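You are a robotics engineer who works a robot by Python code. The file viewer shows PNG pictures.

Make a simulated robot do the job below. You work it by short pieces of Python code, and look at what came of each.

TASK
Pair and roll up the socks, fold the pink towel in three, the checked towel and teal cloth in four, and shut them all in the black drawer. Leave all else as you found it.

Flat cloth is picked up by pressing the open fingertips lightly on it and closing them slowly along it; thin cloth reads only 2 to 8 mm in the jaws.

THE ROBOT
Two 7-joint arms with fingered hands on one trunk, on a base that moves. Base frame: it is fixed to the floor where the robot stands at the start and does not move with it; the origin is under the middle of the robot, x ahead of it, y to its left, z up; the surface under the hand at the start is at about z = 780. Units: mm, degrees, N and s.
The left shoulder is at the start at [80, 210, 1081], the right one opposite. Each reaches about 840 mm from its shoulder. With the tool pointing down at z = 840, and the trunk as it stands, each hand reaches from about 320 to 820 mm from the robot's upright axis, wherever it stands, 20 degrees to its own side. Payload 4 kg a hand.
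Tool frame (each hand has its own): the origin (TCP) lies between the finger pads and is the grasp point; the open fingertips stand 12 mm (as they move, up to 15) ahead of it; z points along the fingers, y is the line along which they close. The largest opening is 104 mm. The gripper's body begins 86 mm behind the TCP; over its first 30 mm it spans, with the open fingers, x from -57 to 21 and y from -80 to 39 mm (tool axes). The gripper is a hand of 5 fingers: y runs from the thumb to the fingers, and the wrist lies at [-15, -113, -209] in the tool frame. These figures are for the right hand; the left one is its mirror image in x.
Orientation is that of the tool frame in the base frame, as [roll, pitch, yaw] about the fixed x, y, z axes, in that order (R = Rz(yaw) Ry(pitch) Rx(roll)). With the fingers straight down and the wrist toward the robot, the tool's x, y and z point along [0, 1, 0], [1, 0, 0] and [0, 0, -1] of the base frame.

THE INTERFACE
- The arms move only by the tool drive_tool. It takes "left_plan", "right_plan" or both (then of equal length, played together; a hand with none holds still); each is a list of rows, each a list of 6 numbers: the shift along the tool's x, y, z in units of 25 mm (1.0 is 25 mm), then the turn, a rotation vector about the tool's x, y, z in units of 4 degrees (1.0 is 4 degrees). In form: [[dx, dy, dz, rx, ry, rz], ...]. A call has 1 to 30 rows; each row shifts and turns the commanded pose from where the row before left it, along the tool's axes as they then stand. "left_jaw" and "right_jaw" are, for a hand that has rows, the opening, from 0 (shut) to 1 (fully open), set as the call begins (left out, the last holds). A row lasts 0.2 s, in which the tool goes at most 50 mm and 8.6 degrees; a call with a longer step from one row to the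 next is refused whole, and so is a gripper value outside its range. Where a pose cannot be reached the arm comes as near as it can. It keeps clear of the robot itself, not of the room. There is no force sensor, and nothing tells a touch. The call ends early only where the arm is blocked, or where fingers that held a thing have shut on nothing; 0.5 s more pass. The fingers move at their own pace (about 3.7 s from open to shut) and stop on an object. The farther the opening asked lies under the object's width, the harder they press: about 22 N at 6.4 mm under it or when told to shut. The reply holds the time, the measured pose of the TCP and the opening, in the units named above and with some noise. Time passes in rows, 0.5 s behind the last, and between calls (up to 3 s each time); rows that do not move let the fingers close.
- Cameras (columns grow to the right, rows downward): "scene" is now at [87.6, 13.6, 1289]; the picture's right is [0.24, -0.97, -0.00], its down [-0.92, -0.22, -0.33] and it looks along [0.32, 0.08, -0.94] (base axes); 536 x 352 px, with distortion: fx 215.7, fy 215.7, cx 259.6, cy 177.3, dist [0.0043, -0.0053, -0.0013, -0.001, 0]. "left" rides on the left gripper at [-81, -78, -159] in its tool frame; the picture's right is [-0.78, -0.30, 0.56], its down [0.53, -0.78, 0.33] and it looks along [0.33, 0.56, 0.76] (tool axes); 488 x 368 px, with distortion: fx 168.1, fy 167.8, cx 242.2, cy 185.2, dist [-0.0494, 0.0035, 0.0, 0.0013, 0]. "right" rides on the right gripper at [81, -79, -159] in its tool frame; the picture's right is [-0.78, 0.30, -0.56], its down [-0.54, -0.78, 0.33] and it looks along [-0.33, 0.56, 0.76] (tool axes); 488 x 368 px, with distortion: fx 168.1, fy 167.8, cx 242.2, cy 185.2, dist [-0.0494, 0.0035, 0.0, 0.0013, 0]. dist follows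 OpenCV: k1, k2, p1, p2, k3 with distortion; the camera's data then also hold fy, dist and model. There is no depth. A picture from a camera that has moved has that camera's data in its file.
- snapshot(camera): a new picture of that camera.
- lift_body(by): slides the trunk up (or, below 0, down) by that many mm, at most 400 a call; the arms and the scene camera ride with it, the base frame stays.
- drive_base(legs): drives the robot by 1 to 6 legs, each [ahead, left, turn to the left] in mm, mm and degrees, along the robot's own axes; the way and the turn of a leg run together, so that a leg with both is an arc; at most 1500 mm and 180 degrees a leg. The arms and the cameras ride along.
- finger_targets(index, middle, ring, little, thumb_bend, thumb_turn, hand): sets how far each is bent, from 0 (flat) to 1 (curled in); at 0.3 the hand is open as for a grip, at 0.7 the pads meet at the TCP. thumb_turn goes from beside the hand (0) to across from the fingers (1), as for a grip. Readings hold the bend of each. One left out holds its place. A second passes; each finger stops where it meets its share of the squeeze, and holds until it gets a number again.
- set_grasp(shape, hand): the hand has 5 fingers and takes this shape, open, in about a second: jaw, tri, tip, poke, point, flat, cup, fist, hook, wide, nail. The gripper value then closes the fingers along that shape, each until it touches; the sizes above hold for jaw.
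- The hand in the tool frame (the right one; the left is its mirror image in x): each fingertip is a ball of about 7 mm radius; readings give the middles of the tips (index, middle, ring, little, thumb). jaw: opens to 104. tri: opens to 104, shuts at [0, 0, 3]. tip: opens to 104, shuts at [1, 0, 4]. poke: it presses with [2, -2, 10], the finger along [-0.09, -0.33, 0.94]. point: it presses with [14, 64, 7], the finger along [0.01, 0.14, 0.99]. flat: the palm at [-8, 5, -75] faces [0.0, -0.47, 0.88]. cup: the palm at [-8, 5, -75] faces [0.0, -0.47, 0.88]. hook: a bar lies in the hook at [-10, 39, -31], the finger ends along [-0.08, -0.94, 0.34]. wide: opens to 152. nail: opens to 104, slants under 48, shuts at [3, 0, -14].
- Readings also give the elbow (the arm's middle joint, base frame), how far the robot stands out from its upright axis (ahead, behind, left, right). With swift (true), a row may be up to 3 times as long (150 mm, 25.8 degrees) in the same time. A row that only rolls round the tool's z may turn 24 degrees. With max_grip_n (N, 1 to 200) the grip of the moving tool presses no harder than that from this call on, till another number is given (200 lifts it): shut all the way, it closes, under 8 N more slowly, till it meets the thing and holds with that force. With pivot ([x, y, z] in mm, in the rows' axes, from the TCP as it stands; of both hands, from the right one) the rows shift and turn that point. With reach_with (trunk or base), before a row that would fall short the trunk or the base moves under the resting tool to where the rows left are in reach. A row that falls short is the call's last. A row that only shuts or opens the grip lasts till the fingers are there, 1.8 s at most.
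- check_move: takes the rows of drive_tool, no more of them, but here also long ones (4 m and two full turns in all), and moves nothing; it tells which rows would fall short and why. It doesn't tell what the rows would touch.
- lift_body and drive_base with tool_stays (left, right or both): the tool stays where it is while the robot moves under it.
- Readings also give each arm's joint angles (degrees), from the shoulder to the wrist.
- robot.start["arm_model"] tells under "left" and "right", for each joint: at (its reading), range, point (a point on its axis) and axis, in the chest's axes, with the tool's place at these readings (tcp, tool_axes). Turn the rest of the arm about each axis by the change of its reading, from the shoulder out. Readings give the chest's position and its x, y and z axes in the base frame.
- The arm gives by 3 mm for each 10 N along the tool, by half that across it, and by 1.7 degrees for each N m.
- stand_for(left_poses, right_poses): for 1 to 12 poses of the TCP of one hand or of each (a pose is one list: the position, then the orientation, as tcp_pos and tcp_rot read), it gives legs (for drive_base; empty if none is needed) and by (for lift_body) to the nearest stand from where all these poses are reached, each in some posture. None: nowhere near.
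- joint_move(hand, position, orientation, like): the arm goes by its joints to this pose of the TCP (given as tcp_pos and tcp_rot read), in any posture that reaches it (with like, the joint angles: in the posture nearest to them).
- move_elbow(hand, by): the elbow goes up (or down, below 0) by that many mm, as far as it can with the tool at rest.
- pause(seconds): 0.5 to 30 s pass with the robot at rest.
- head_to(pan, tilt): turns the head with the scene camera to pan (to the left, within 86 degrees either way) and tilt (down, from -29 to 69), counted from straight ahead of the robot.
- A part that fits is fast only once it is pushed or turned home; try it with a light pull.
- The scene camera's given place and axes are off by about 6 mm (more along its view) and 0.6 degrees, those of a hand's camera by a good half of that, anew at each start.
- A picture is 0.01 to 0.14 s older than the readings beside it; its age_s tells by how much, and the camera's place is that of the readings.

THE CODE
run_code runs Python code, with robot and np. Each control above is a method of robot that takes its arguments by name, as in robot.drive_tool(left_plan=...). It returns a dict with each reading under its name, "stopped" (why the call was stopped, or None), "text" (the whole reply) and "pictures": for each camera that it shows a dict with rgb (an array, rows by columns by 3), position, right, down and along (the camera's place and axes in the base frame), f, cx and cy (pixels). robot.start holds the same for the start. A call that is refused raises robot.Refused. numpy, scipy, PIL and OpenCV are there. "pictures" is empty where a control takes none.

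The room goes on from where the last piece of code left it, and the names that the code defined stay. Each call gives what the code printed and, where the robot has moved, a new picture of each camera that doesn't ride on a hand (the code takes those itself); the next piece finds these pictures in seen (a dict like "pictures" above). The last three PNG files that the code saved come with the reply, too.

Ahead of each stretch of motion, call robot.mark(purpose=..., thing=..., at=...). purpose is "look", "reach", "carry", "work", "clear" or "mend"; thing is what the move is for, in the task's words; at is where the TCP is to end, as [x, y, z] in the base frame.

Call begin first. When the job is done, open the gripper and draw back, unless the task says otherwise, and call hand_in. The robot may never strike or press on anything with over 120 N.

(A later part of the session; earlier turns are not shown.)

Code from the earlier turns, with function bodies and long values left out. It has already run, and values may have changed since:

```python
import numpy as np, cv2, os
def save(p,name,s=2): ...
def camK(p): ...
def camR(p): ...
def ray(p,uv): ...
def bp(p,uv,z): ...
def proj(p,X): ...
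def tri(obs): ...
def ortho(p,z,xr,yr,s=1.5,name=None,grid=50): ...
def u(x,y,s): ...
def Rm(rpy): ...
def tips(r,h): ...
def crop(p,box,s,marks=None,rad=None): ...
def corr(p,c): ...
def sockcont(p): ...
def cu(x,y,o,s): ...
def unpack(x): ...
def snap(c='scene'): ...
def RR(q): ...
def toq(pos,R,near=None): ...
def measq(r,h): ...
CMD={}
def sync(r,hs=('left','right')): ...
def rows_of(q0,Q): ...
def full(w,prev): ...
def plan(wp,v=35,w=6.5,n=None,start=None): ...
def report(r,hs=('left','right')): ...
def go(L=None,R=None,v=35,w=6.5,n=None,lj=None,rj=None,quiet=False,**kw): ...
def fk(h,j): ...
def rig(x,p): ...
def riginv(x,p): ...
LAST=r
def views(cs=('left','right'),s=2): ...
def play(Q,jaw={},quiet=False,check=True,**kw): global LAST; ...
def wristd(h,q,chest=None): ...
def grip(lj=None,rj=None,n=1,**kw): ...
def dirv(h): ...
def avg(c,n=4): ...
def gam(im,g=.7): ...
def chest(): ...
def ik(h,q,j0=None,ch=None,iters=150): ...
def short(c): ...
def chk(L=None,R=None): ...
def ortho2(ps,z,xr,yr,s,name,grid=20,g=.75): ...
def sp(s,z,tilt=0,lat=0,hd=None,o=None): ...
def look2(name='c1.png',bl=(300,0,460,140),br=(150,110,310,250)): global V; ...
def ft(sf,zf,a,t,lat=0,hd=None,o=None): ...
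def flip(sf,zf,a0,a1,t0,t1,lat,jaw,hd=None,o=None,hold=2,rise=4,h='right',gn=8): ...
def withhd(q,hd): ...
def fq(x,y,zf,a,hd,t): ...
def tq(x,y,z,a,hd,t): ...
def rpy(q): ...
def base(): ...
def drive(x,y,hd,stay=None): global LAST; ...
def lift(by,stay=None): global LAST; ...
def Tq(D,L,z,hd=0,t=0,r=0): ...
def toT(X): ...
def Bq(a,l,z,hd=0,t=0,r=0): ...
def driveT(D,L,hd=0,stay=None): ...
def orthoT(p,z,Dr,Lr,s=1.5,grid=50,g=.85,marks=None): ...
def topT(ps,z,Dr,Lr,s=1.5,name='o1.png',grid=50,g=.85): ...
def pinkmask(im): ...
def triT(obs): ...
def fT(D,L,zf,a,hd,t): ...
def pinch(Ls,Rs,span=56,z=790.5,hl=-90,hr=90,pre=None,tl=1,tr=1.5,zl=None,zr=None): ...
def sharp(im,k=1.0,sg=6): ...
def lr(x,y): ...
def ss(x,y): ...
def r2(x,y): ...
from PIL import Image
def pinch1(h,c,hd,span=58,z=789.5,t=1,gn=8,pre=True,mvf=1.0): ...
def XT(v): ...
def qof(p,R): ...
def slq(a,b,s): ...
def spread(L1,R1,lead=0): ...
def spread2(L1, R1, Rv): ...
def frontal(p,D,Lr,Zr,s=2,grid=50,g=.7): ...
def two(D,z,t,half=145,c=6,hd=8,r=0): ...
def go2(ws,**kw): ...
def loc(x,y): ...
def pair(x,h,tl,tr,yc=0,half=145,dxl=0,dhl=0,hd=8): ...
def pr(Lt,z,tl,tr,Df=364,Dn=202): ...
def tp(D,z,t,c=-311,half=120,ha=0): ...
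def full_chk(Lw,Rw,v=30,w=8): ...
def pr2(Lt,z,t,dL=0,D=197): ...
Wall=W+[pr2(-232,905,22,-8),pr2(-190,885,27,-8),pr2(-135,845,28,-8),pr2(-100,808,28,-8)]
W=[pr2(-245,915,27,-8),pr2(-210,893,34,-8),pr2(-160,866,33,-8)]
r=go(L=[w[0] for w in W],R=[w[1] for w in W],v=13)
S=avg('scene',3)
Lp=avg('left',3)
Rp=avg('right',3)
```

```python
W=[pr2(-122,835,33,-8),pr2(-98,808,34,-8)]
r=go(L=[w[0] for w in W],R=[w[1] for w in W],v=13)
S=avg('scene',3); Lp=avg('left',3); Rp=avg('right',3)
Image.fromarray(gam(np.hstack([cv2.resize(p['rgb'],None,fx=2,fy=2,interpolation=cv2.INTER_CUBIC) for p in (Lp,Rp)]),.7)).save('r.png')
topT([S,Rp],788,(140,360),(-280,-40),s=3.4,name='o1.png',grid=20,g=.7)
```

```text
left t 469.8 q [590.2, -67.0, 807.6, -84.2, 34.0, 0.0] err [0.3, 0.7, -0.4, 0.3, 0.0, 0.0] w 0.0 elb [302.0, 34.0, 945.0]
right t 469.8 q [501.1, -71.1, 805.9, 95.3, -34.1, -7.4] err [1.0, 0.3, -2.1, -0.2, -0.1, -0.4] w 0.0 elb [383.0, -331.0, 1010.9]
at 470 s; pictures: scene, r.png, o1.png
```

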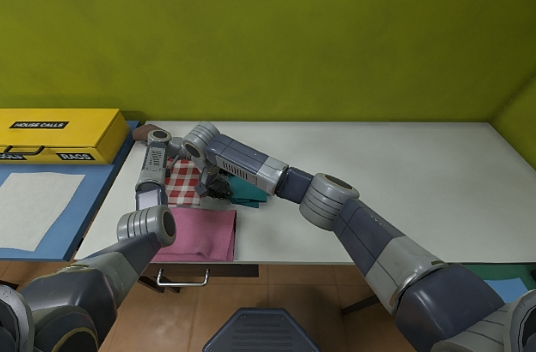

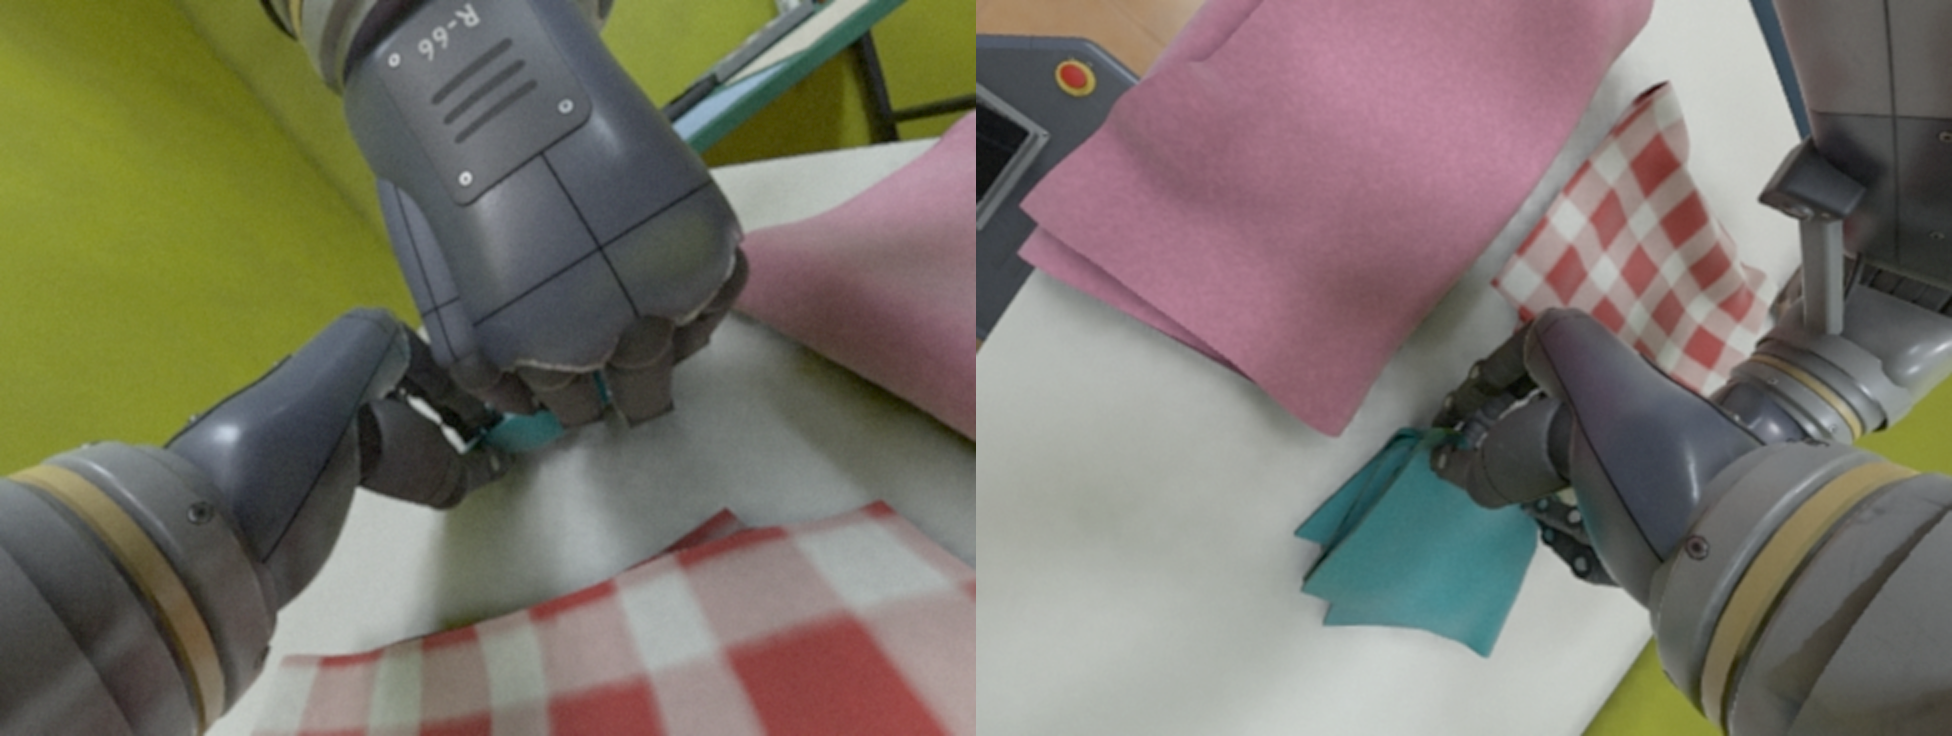

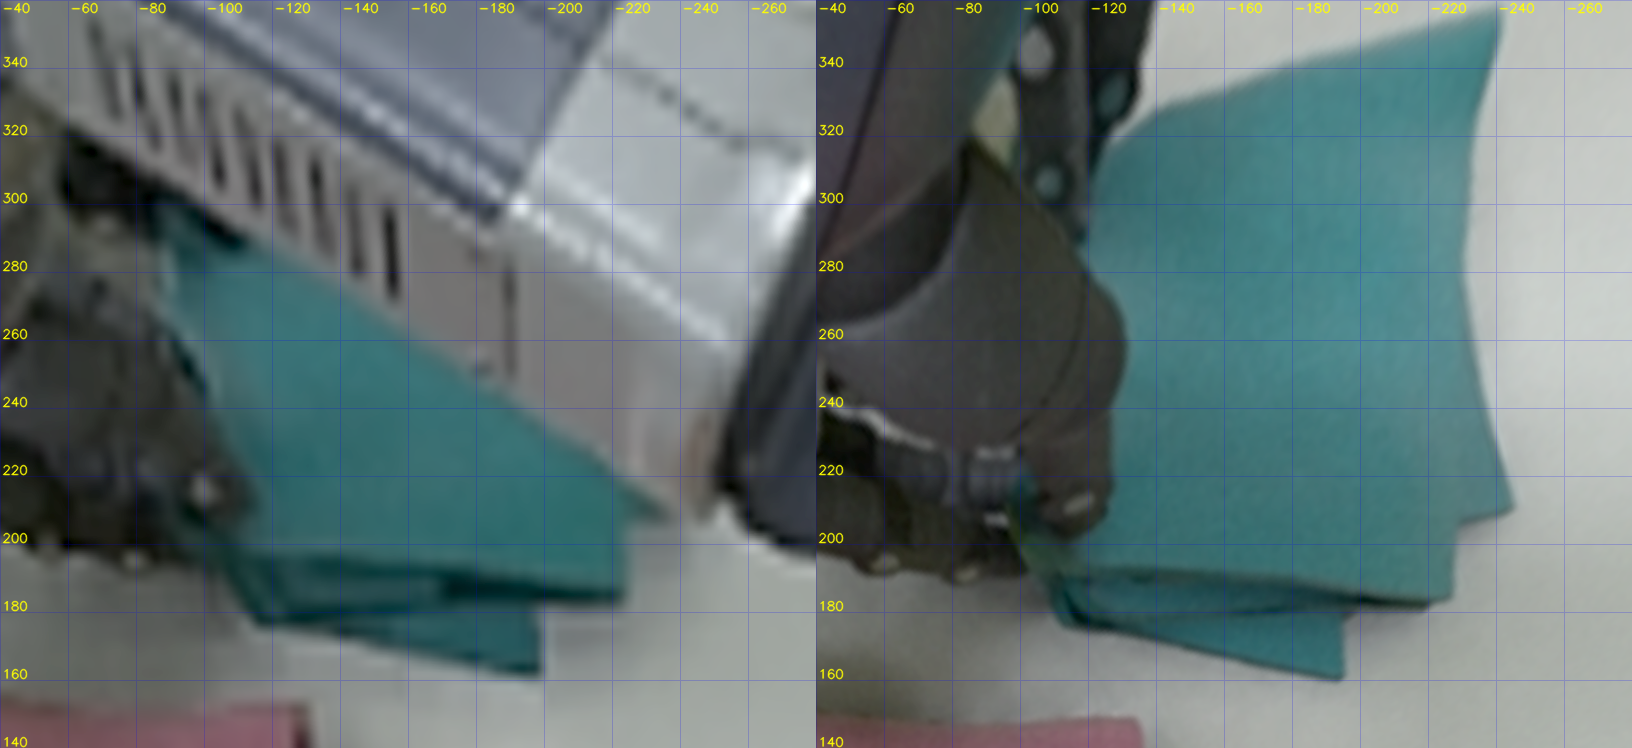

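```python
robot.mark(purpose='clear',thing='teal cloth',at=pr2(-70,880,10)[1][:3].round().tolist())
w=pr2(-82,811,34,-8); r=go(L=w[0],R=w[1],n=6,lj=.32,rj=.32,quiet=True)
W=[pr2(-62,824,28,-8),pr2(-58,875,12,-8)]
r=go(L=[w[0] for w in W],R=[w[1] for w in W],v=[12,25],quiet=True)
r=go(L=Tq(270,-20,900,-60,10),R=Tq(170,-290,880,75,8),v=38,w=8)
S=avg('scene',6); Lp=avg('left',4); Rp=avg('right',4)
Image.fromarray(gam(np.hstack([cv2.resize(p['rgb'],None,fx=2,fy=2,interpolation=cv2.INTER_CUBIC) for p in (Lp,Rp)]),.7)).save('r.png')
topT([S,Lp,Rp],790,(140,360),(-270,-50),s=2.8,name='o1.png',grid=20,g=.7)
```

```text
left t 476.0 q [561.8, 14.2, 899.0, -52.5, 9.8, 0.1] err [-0.5, -1.2, -1.0, -0.0, -0.2, 0.1] w 35.3 elb [263.0, 33.0, 908.0]
right t 476.0 q [498.7, -265.5, 878.3, 82.6, 7.9, -0.2] err [0.3, -0.2, -1.7, 0.1, -0.1, -0.2] w 33.3 elb [284.0, -531.0, 892.0]
at 476 s; pictures: scene, r.png, o1.png
```

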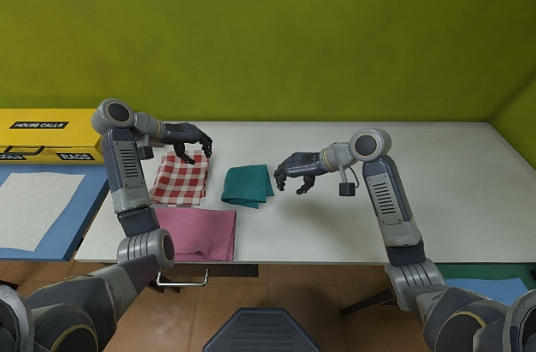

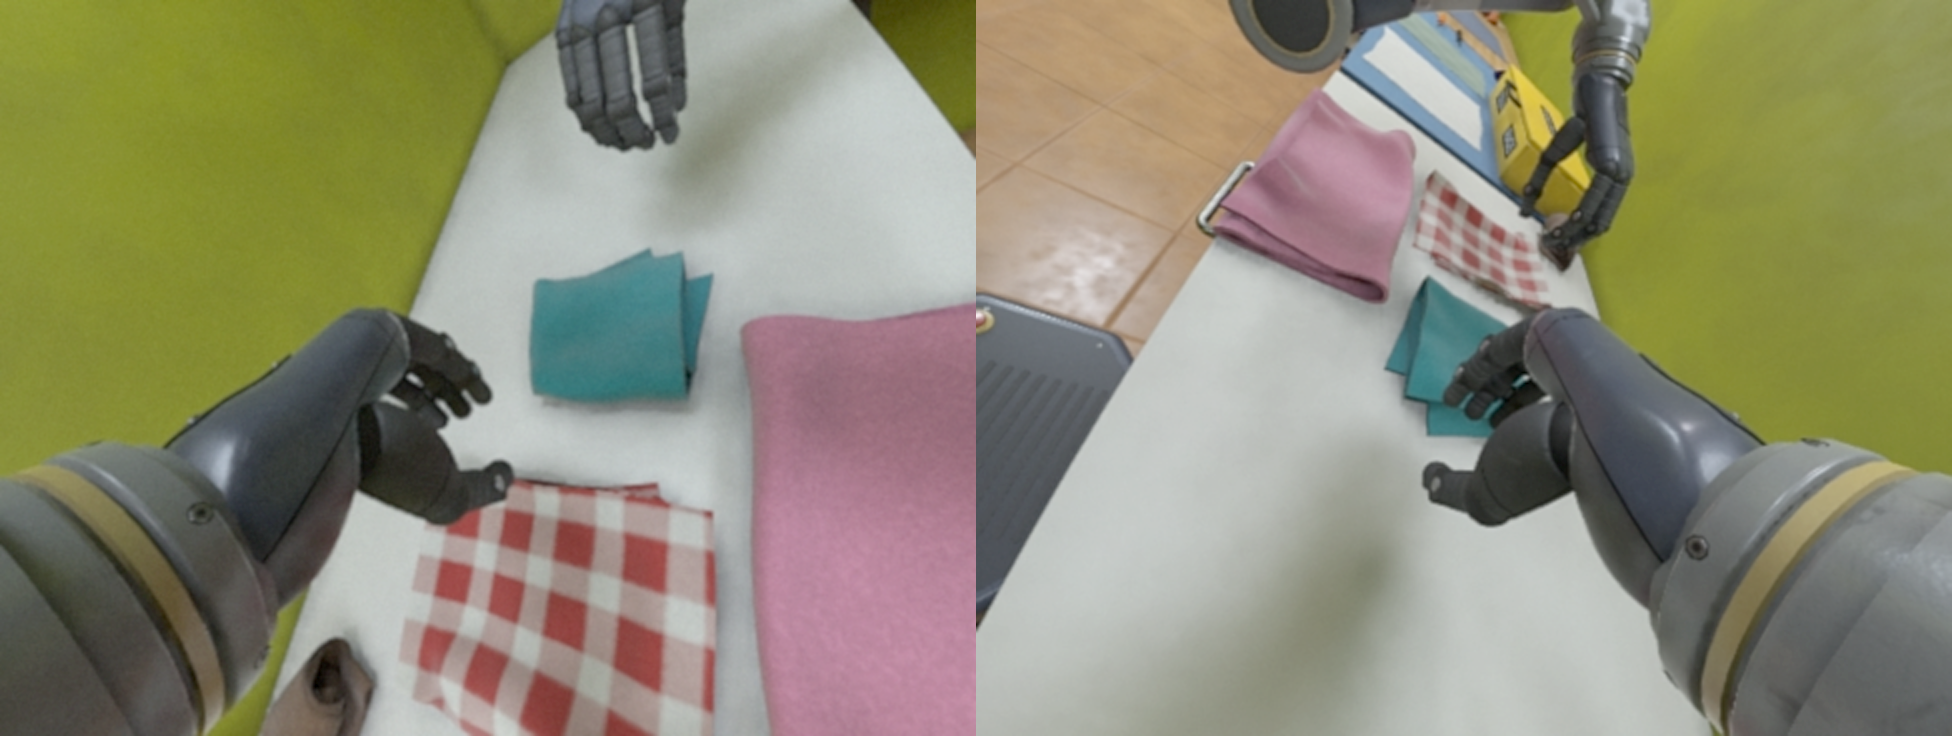

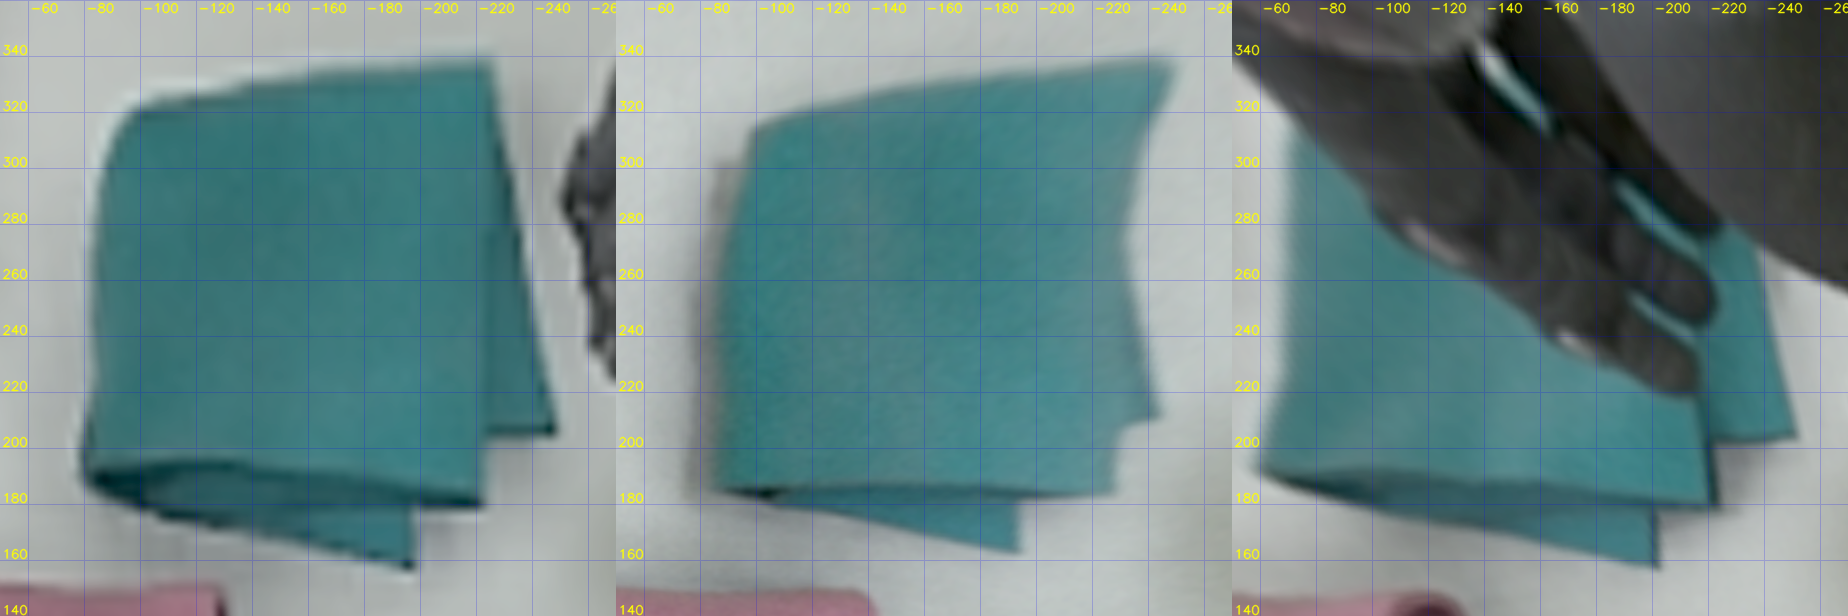

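```python
robot.mark(purpose='mend',thing='teal cloth',at=Tq(300,-98,850)[:3].round().tolist())
r=driveT(-175,15,0)
print(toT(r['robot x, y, heading'][:2]))
for h in ('left','right'): print(h,toT(CMD[h][:3]),CMD[h][2:])
S=avg('scene',6); Lp=avg('left',4); Rp=avg('right',4)
Image.fromarray(gam(np.hstack([cv2.resize(p['rgb'],None,fx=2,fy=2,interpolation=cv2.INTER_CUBIC) for p in (Lp,Rp)]),.7)).save('r.png')
```

```text
base [117.4, -5.0, 8.0] chest z 1141.6
left t 478.5 q [647.1, 261.8, 899.3, -52.0, 9.9, 0.2] err [0.0, 0.0, 0.0, 0.0, 0.0, 0.0] w 35.3 elb [349.0, 278.0, 909.0]
right t 478.5 q [586.0, -18.4, 878.5, 83.0, 7.9, -0.2] err [0.0, 0.0, 0.0, 0.0, 0.0, 0.0] w 33.3 elb [373.0, -285.0, 892.0]
[-173.75890376   17.83264885]
left [386.2338274  213.21041385] [ 8.99300000e+02 -5.20349055e+01  9.89993908e+00  2.03023126e-01]
right [289.08310731 -56.61728596] [ 8.78500000e+02  8.30277522e+01  7.89995156e+00 -2.01916278e-01]
at 478 s; pictures: scene, r.png
```

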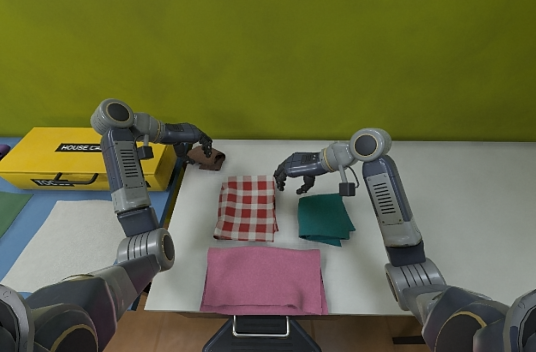

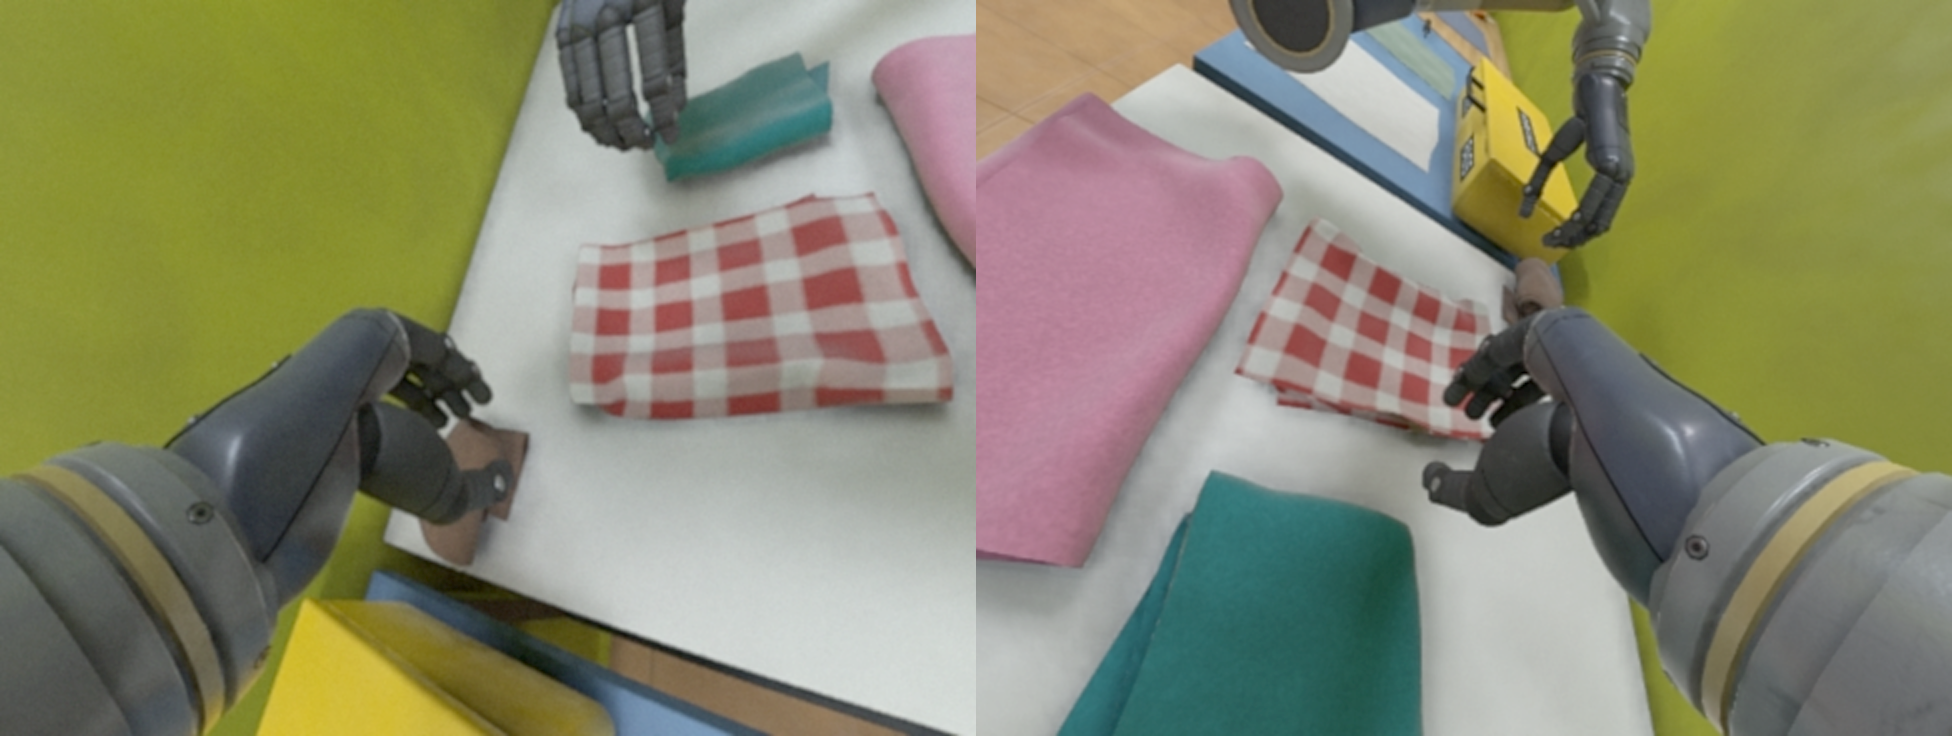

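```python
Lp=avg('left',10); S=avg('scene',10)
Image.fromarray(gam(crop(Lp,(315,15,430,105),10),.6)).save('l.png')
Image.fromarray(gam(crop(S,(290,185,365,255),12),.6)).save('s.png')
ims=[np.hstack([orthoT(p,z,(230,360),(-200,-50),4,20,.6) for p in (S,Lp,Rp)]) for z in (782,805)]
Image.fromarray(np.vstack(ims)).save('o1.png')
```

```text
at 478 s; pictures: l.png, s.png, o1.png
```

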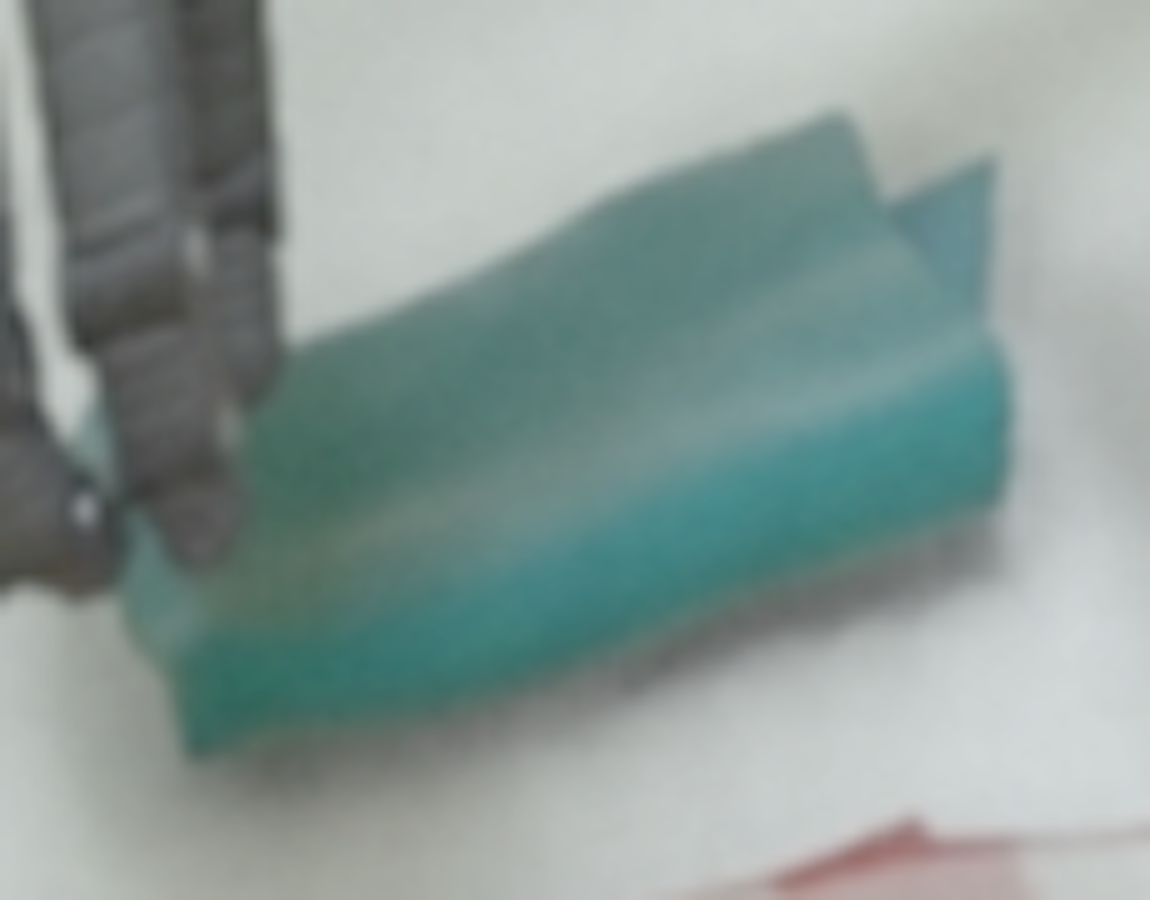

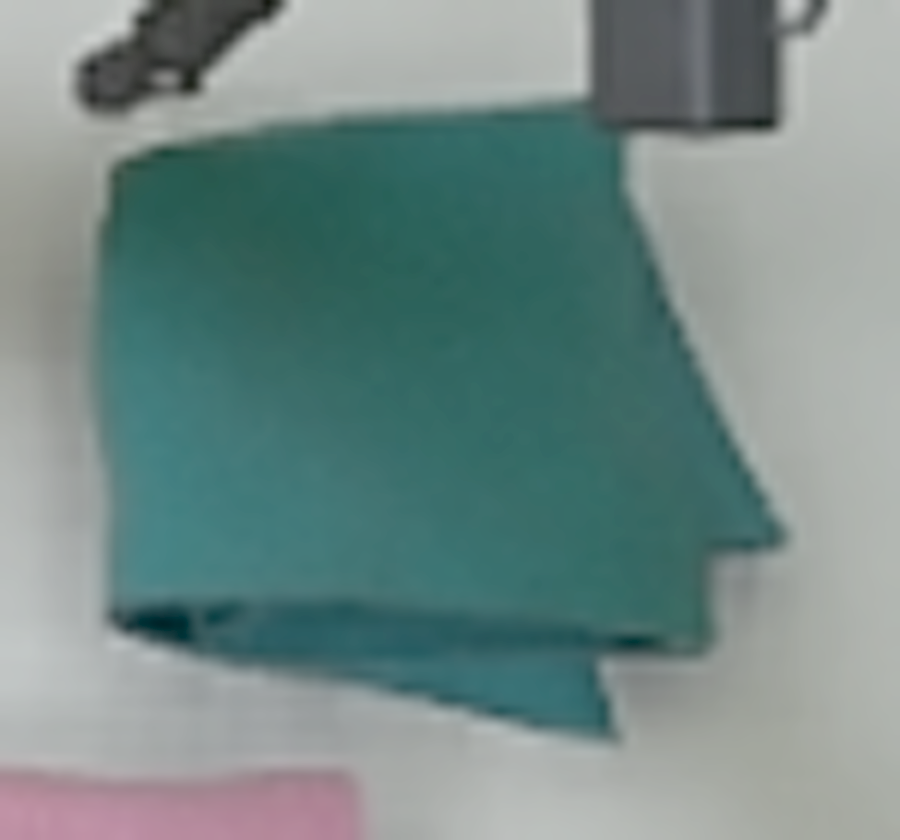

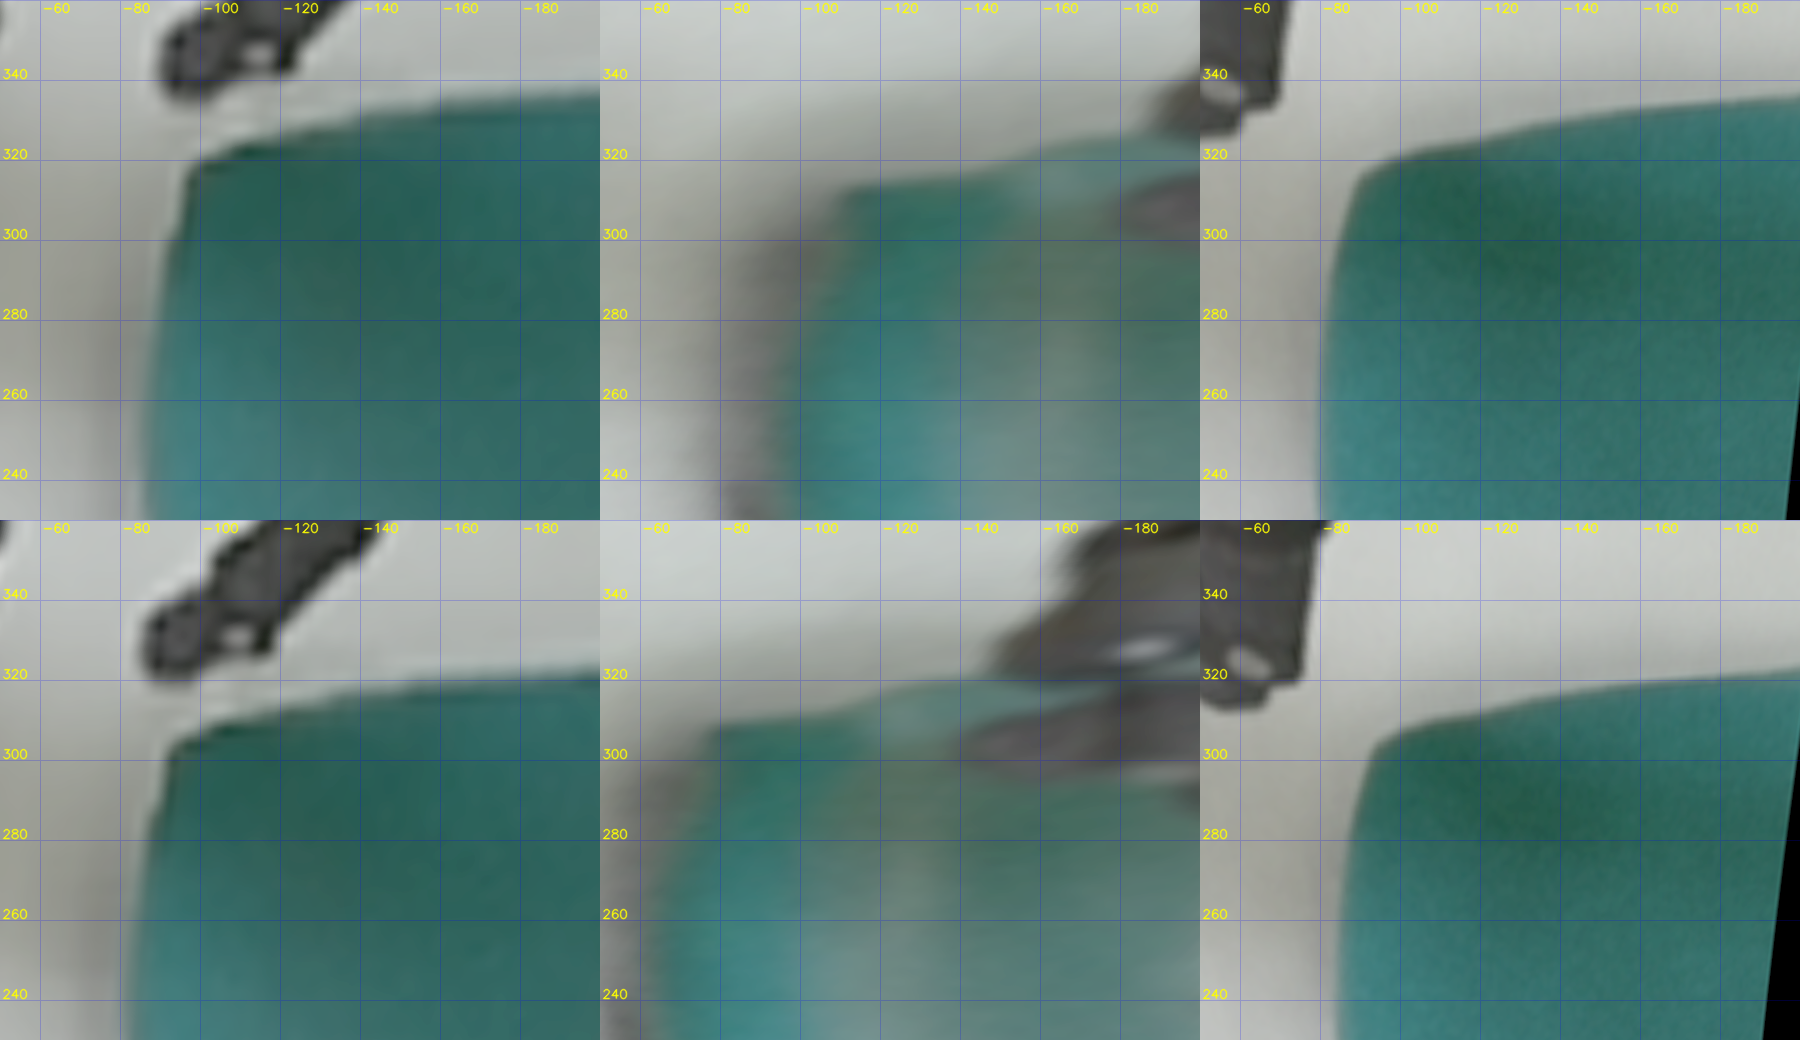

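```python
def tipsq(T,zT,span,hd,t):
    # pose with the thumb tip centre at T,zT
    q=Tq(T[0],T[1],zT,hd,t); R=RR(q); q[:3]=q[:3]+R[:,1]*span/2-R[:,2]*3.5; return q
hd=47; T=np.array([306,-95])-37*dirv(hd)
q0=tipsq(T,801,62,hd,-13); q1=tipsq(T,799.5,24,hd,-33)
qa=q0.copy(); qa[2]+=34
print(q0,q1)
robot.mark(purpose='mend',thing='teal cloth',at=q0[:3].round().tolist())
r=go(R=[qa,q0],v=[25,11],w=8,rj=48/104)
Lp0=snap('left')
r=go(R=q1,n=7,rj=0,max_grip_n=10,quiet=True); r=grip(rj=0)
print(r['right_fingertips'])
Lp=avg('left',3); Rp=avg('right',3)
Image.fromarray(gam(np.hstack([crop(p,(295,15,430,125),7) for p in (Lp0,Lp)]),.6)).save('l.png')
Image.fromarray(gam(crop(Rp,(90,140,320,368),4),.6)).save('r.png')
```

```text
[604.29371745 -59.13680118 797.43681254  54.5        -13.
   0.        ] [593.24728545 -74.62332768 795.89967857  54.5        -33.
   0.        ]
right t 481.1 q [604.6, -58.4, 799.1, 54.3, -13.0, -0.2] err [0.3, 0.7, 1.7, -0.2, 0.0, -0.2] w 46.5 elb [365.0, -277.0, 886.0]
right t 483.8 q [593.5, -74.0, 796.7, 54.3, -32.9, -0.0] err [0.3, 0.6, 0.8, -0.2, 0.1, -0.0] w 0.0 elb [418.0, -263.0, 917.0]
[[7.5, 4.4, 4.9], [-12.2, 4.8, 5.3], [-28.0, -0.5, 1.6], [-43.8, 1.4, -11.7], [-0.2, -16.2, 4.5]]
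at 484 s; pictures: scene, l.png, r.png
```

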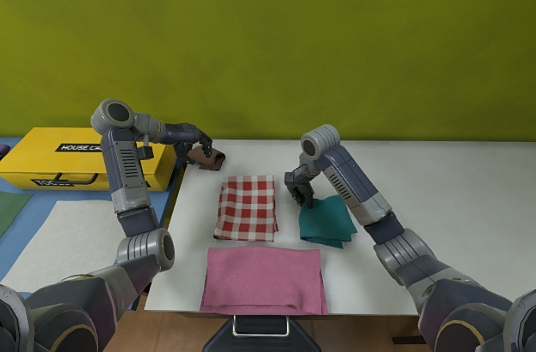

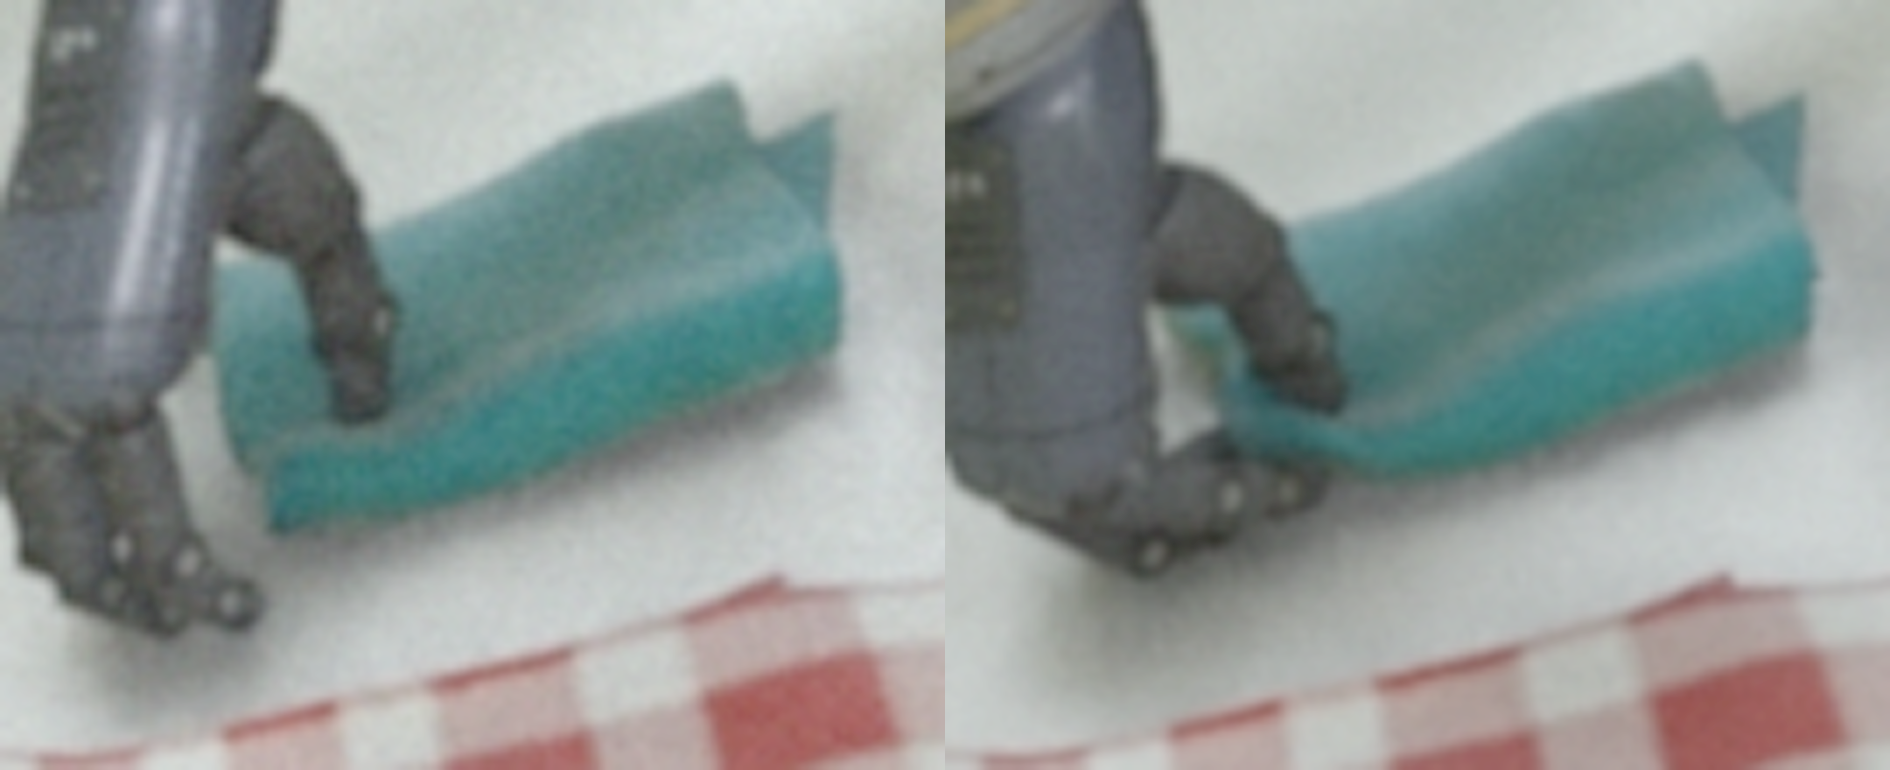

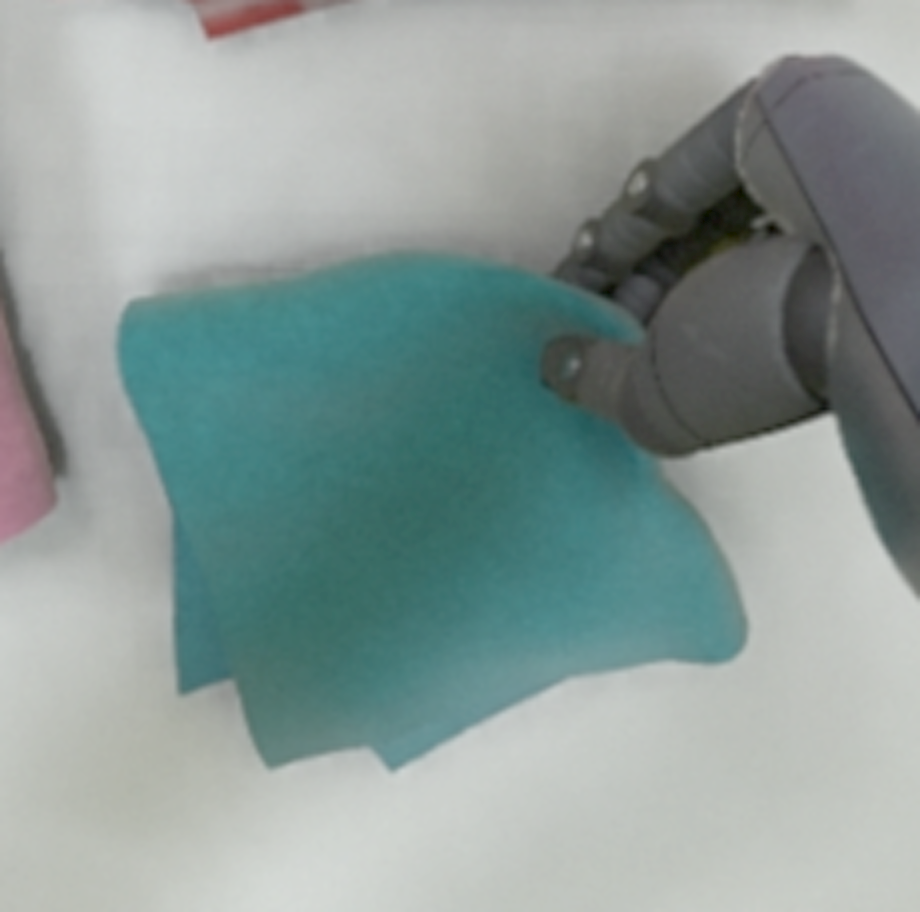

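```python
W=[Tq(280,-122,870,45,-22),Tq(260,-170,1010,25,5)]
r=go(R=W,v=20)
print(r['right_fingertips'])
for i in range(8): snap('scene')
S=avg('scene',4); Lp=avg('left',4); Rp=avg('right',4)
Image.fromarray(gam(np.hstack([cv2.resize(p['rgb'],None,fx=2,fy=2,interpolation=cv2.INTER_CUBIC) for p in (Lp,Rp)]),.6)).save('r.png')
Image.fromarray(gam(crop(S,(280,110,410,260),6),.6)).save('s.png')
```

```text
right t 486.7 q [571.6, -134.7, 1009.7, 32.4, 5.2, 0.0] err [-0.4, -0.1, -0.3, -0.1, 0.2, 0.0] w 0.0 elb [391.0, -391.0, 974.0]
[[5.5, 5.9, 5.2], [-12.9, 5.4, 4.3], [-28.0, -0.5, 1.6], [-43.8, 1.4, -11.7], [-1.1, -14.4, 2.9]]
at 488 s; pictures: scene, r.png, s.png
```

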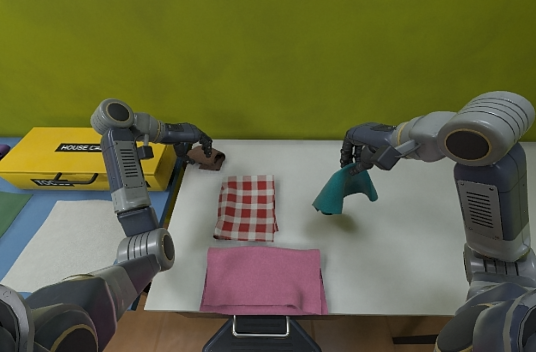

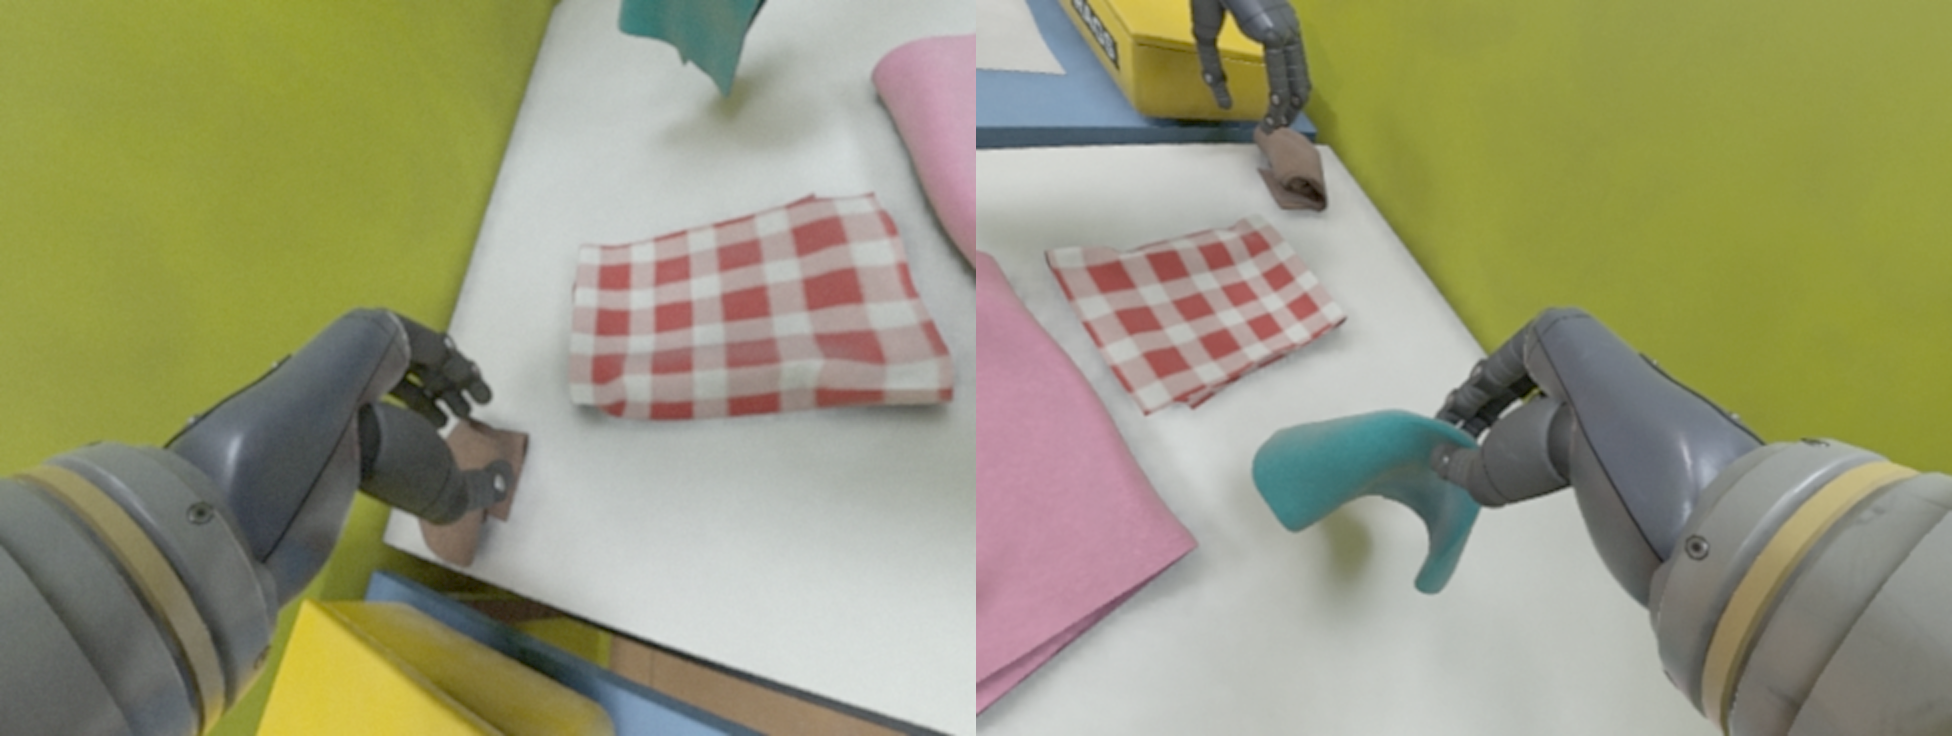

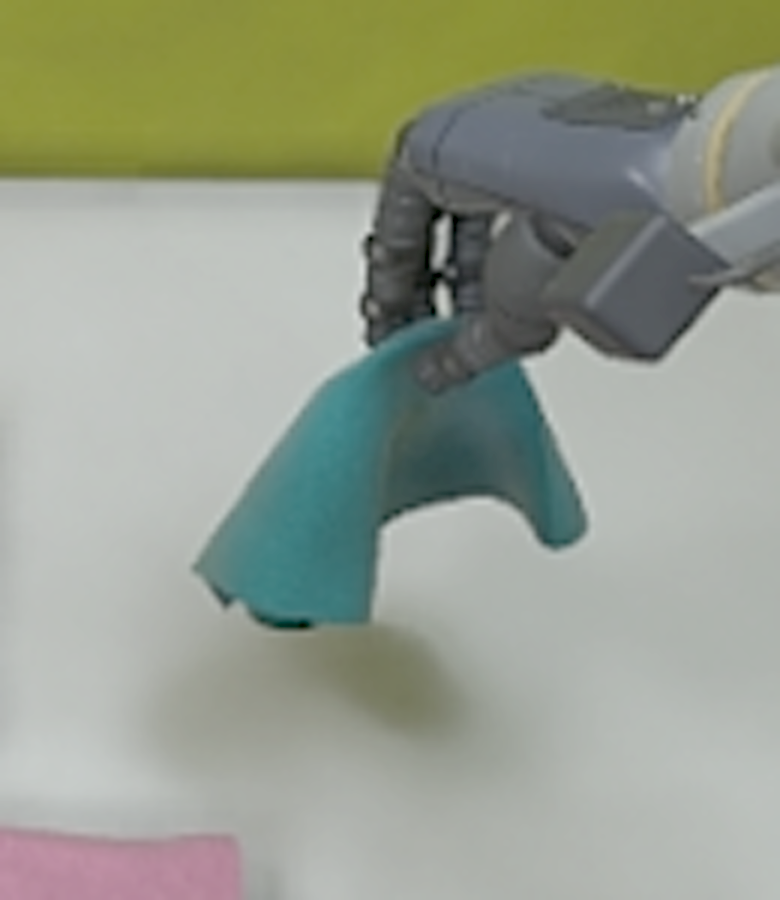

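```python
Lp=avg('left',16)
Image.fromarray(gam(crop(Lp,(300,0,400,65),13),.5)).save('l.png')
```

```text
at 488 s; pictures: l.png
```

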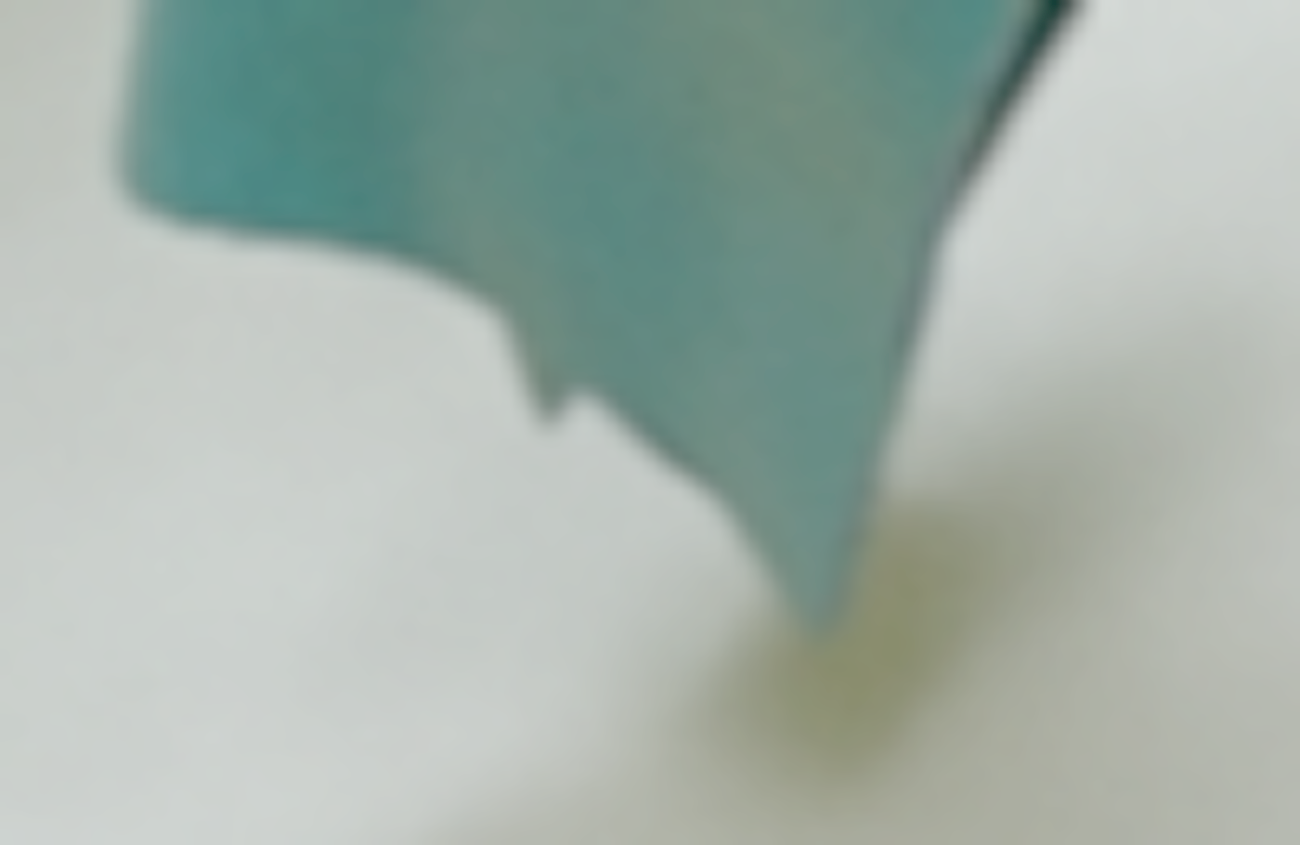

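```python
def sph(p,uv,c,rad):
    v=ray(p,uv)[0]; o=p['position']; b=np.dot(c-o,v); d2=np.dot(c-o,c-o)-b*b
    if d2>rad*rad: return [np.r_[toT(o+b*v),(o+b*v)[2]].round(),np.sqrt(d2)]
    return [np.r_[toT(X),X[2]].round() for X in (o+(b-np.sqrt(rad*rad-d2))*v,o+(b+np.sqrt(rad*rad-d2))*v)]
c=np.array(LAST['right_tcp_pos'])
for uv in ((820,635),(548,428)):
    for rad in (140,150): print(uv,rad,sph(Lp,cu(*uv,(300,0),13),c,rad))
print(LAST['right_joint angles'],LAST['left_joint angles'])
```

```text
(820, 635) 140 [array([252., -87., 854.]), np.float64(176.83964274834338)]
(820, 635) 150 [array([252., -87., 854.]), np.float64(176.83964274834338)]
(548, 428) 140 [array([ 276., -115.,  881.]), np.float64(141.2073008227369)]
(548, 428) 150 [array([275., -69., 900.]), array([ 278., -162.,  861.])]
[53.3, 58.8, -46.7, 123.7, 61.1, -101.5, 17.8] [12.6, 43.0, 5.0, 79.9, 43.4, -104.0, -58.4]
at 488 s; pictures: none, as the robot has not moved
```

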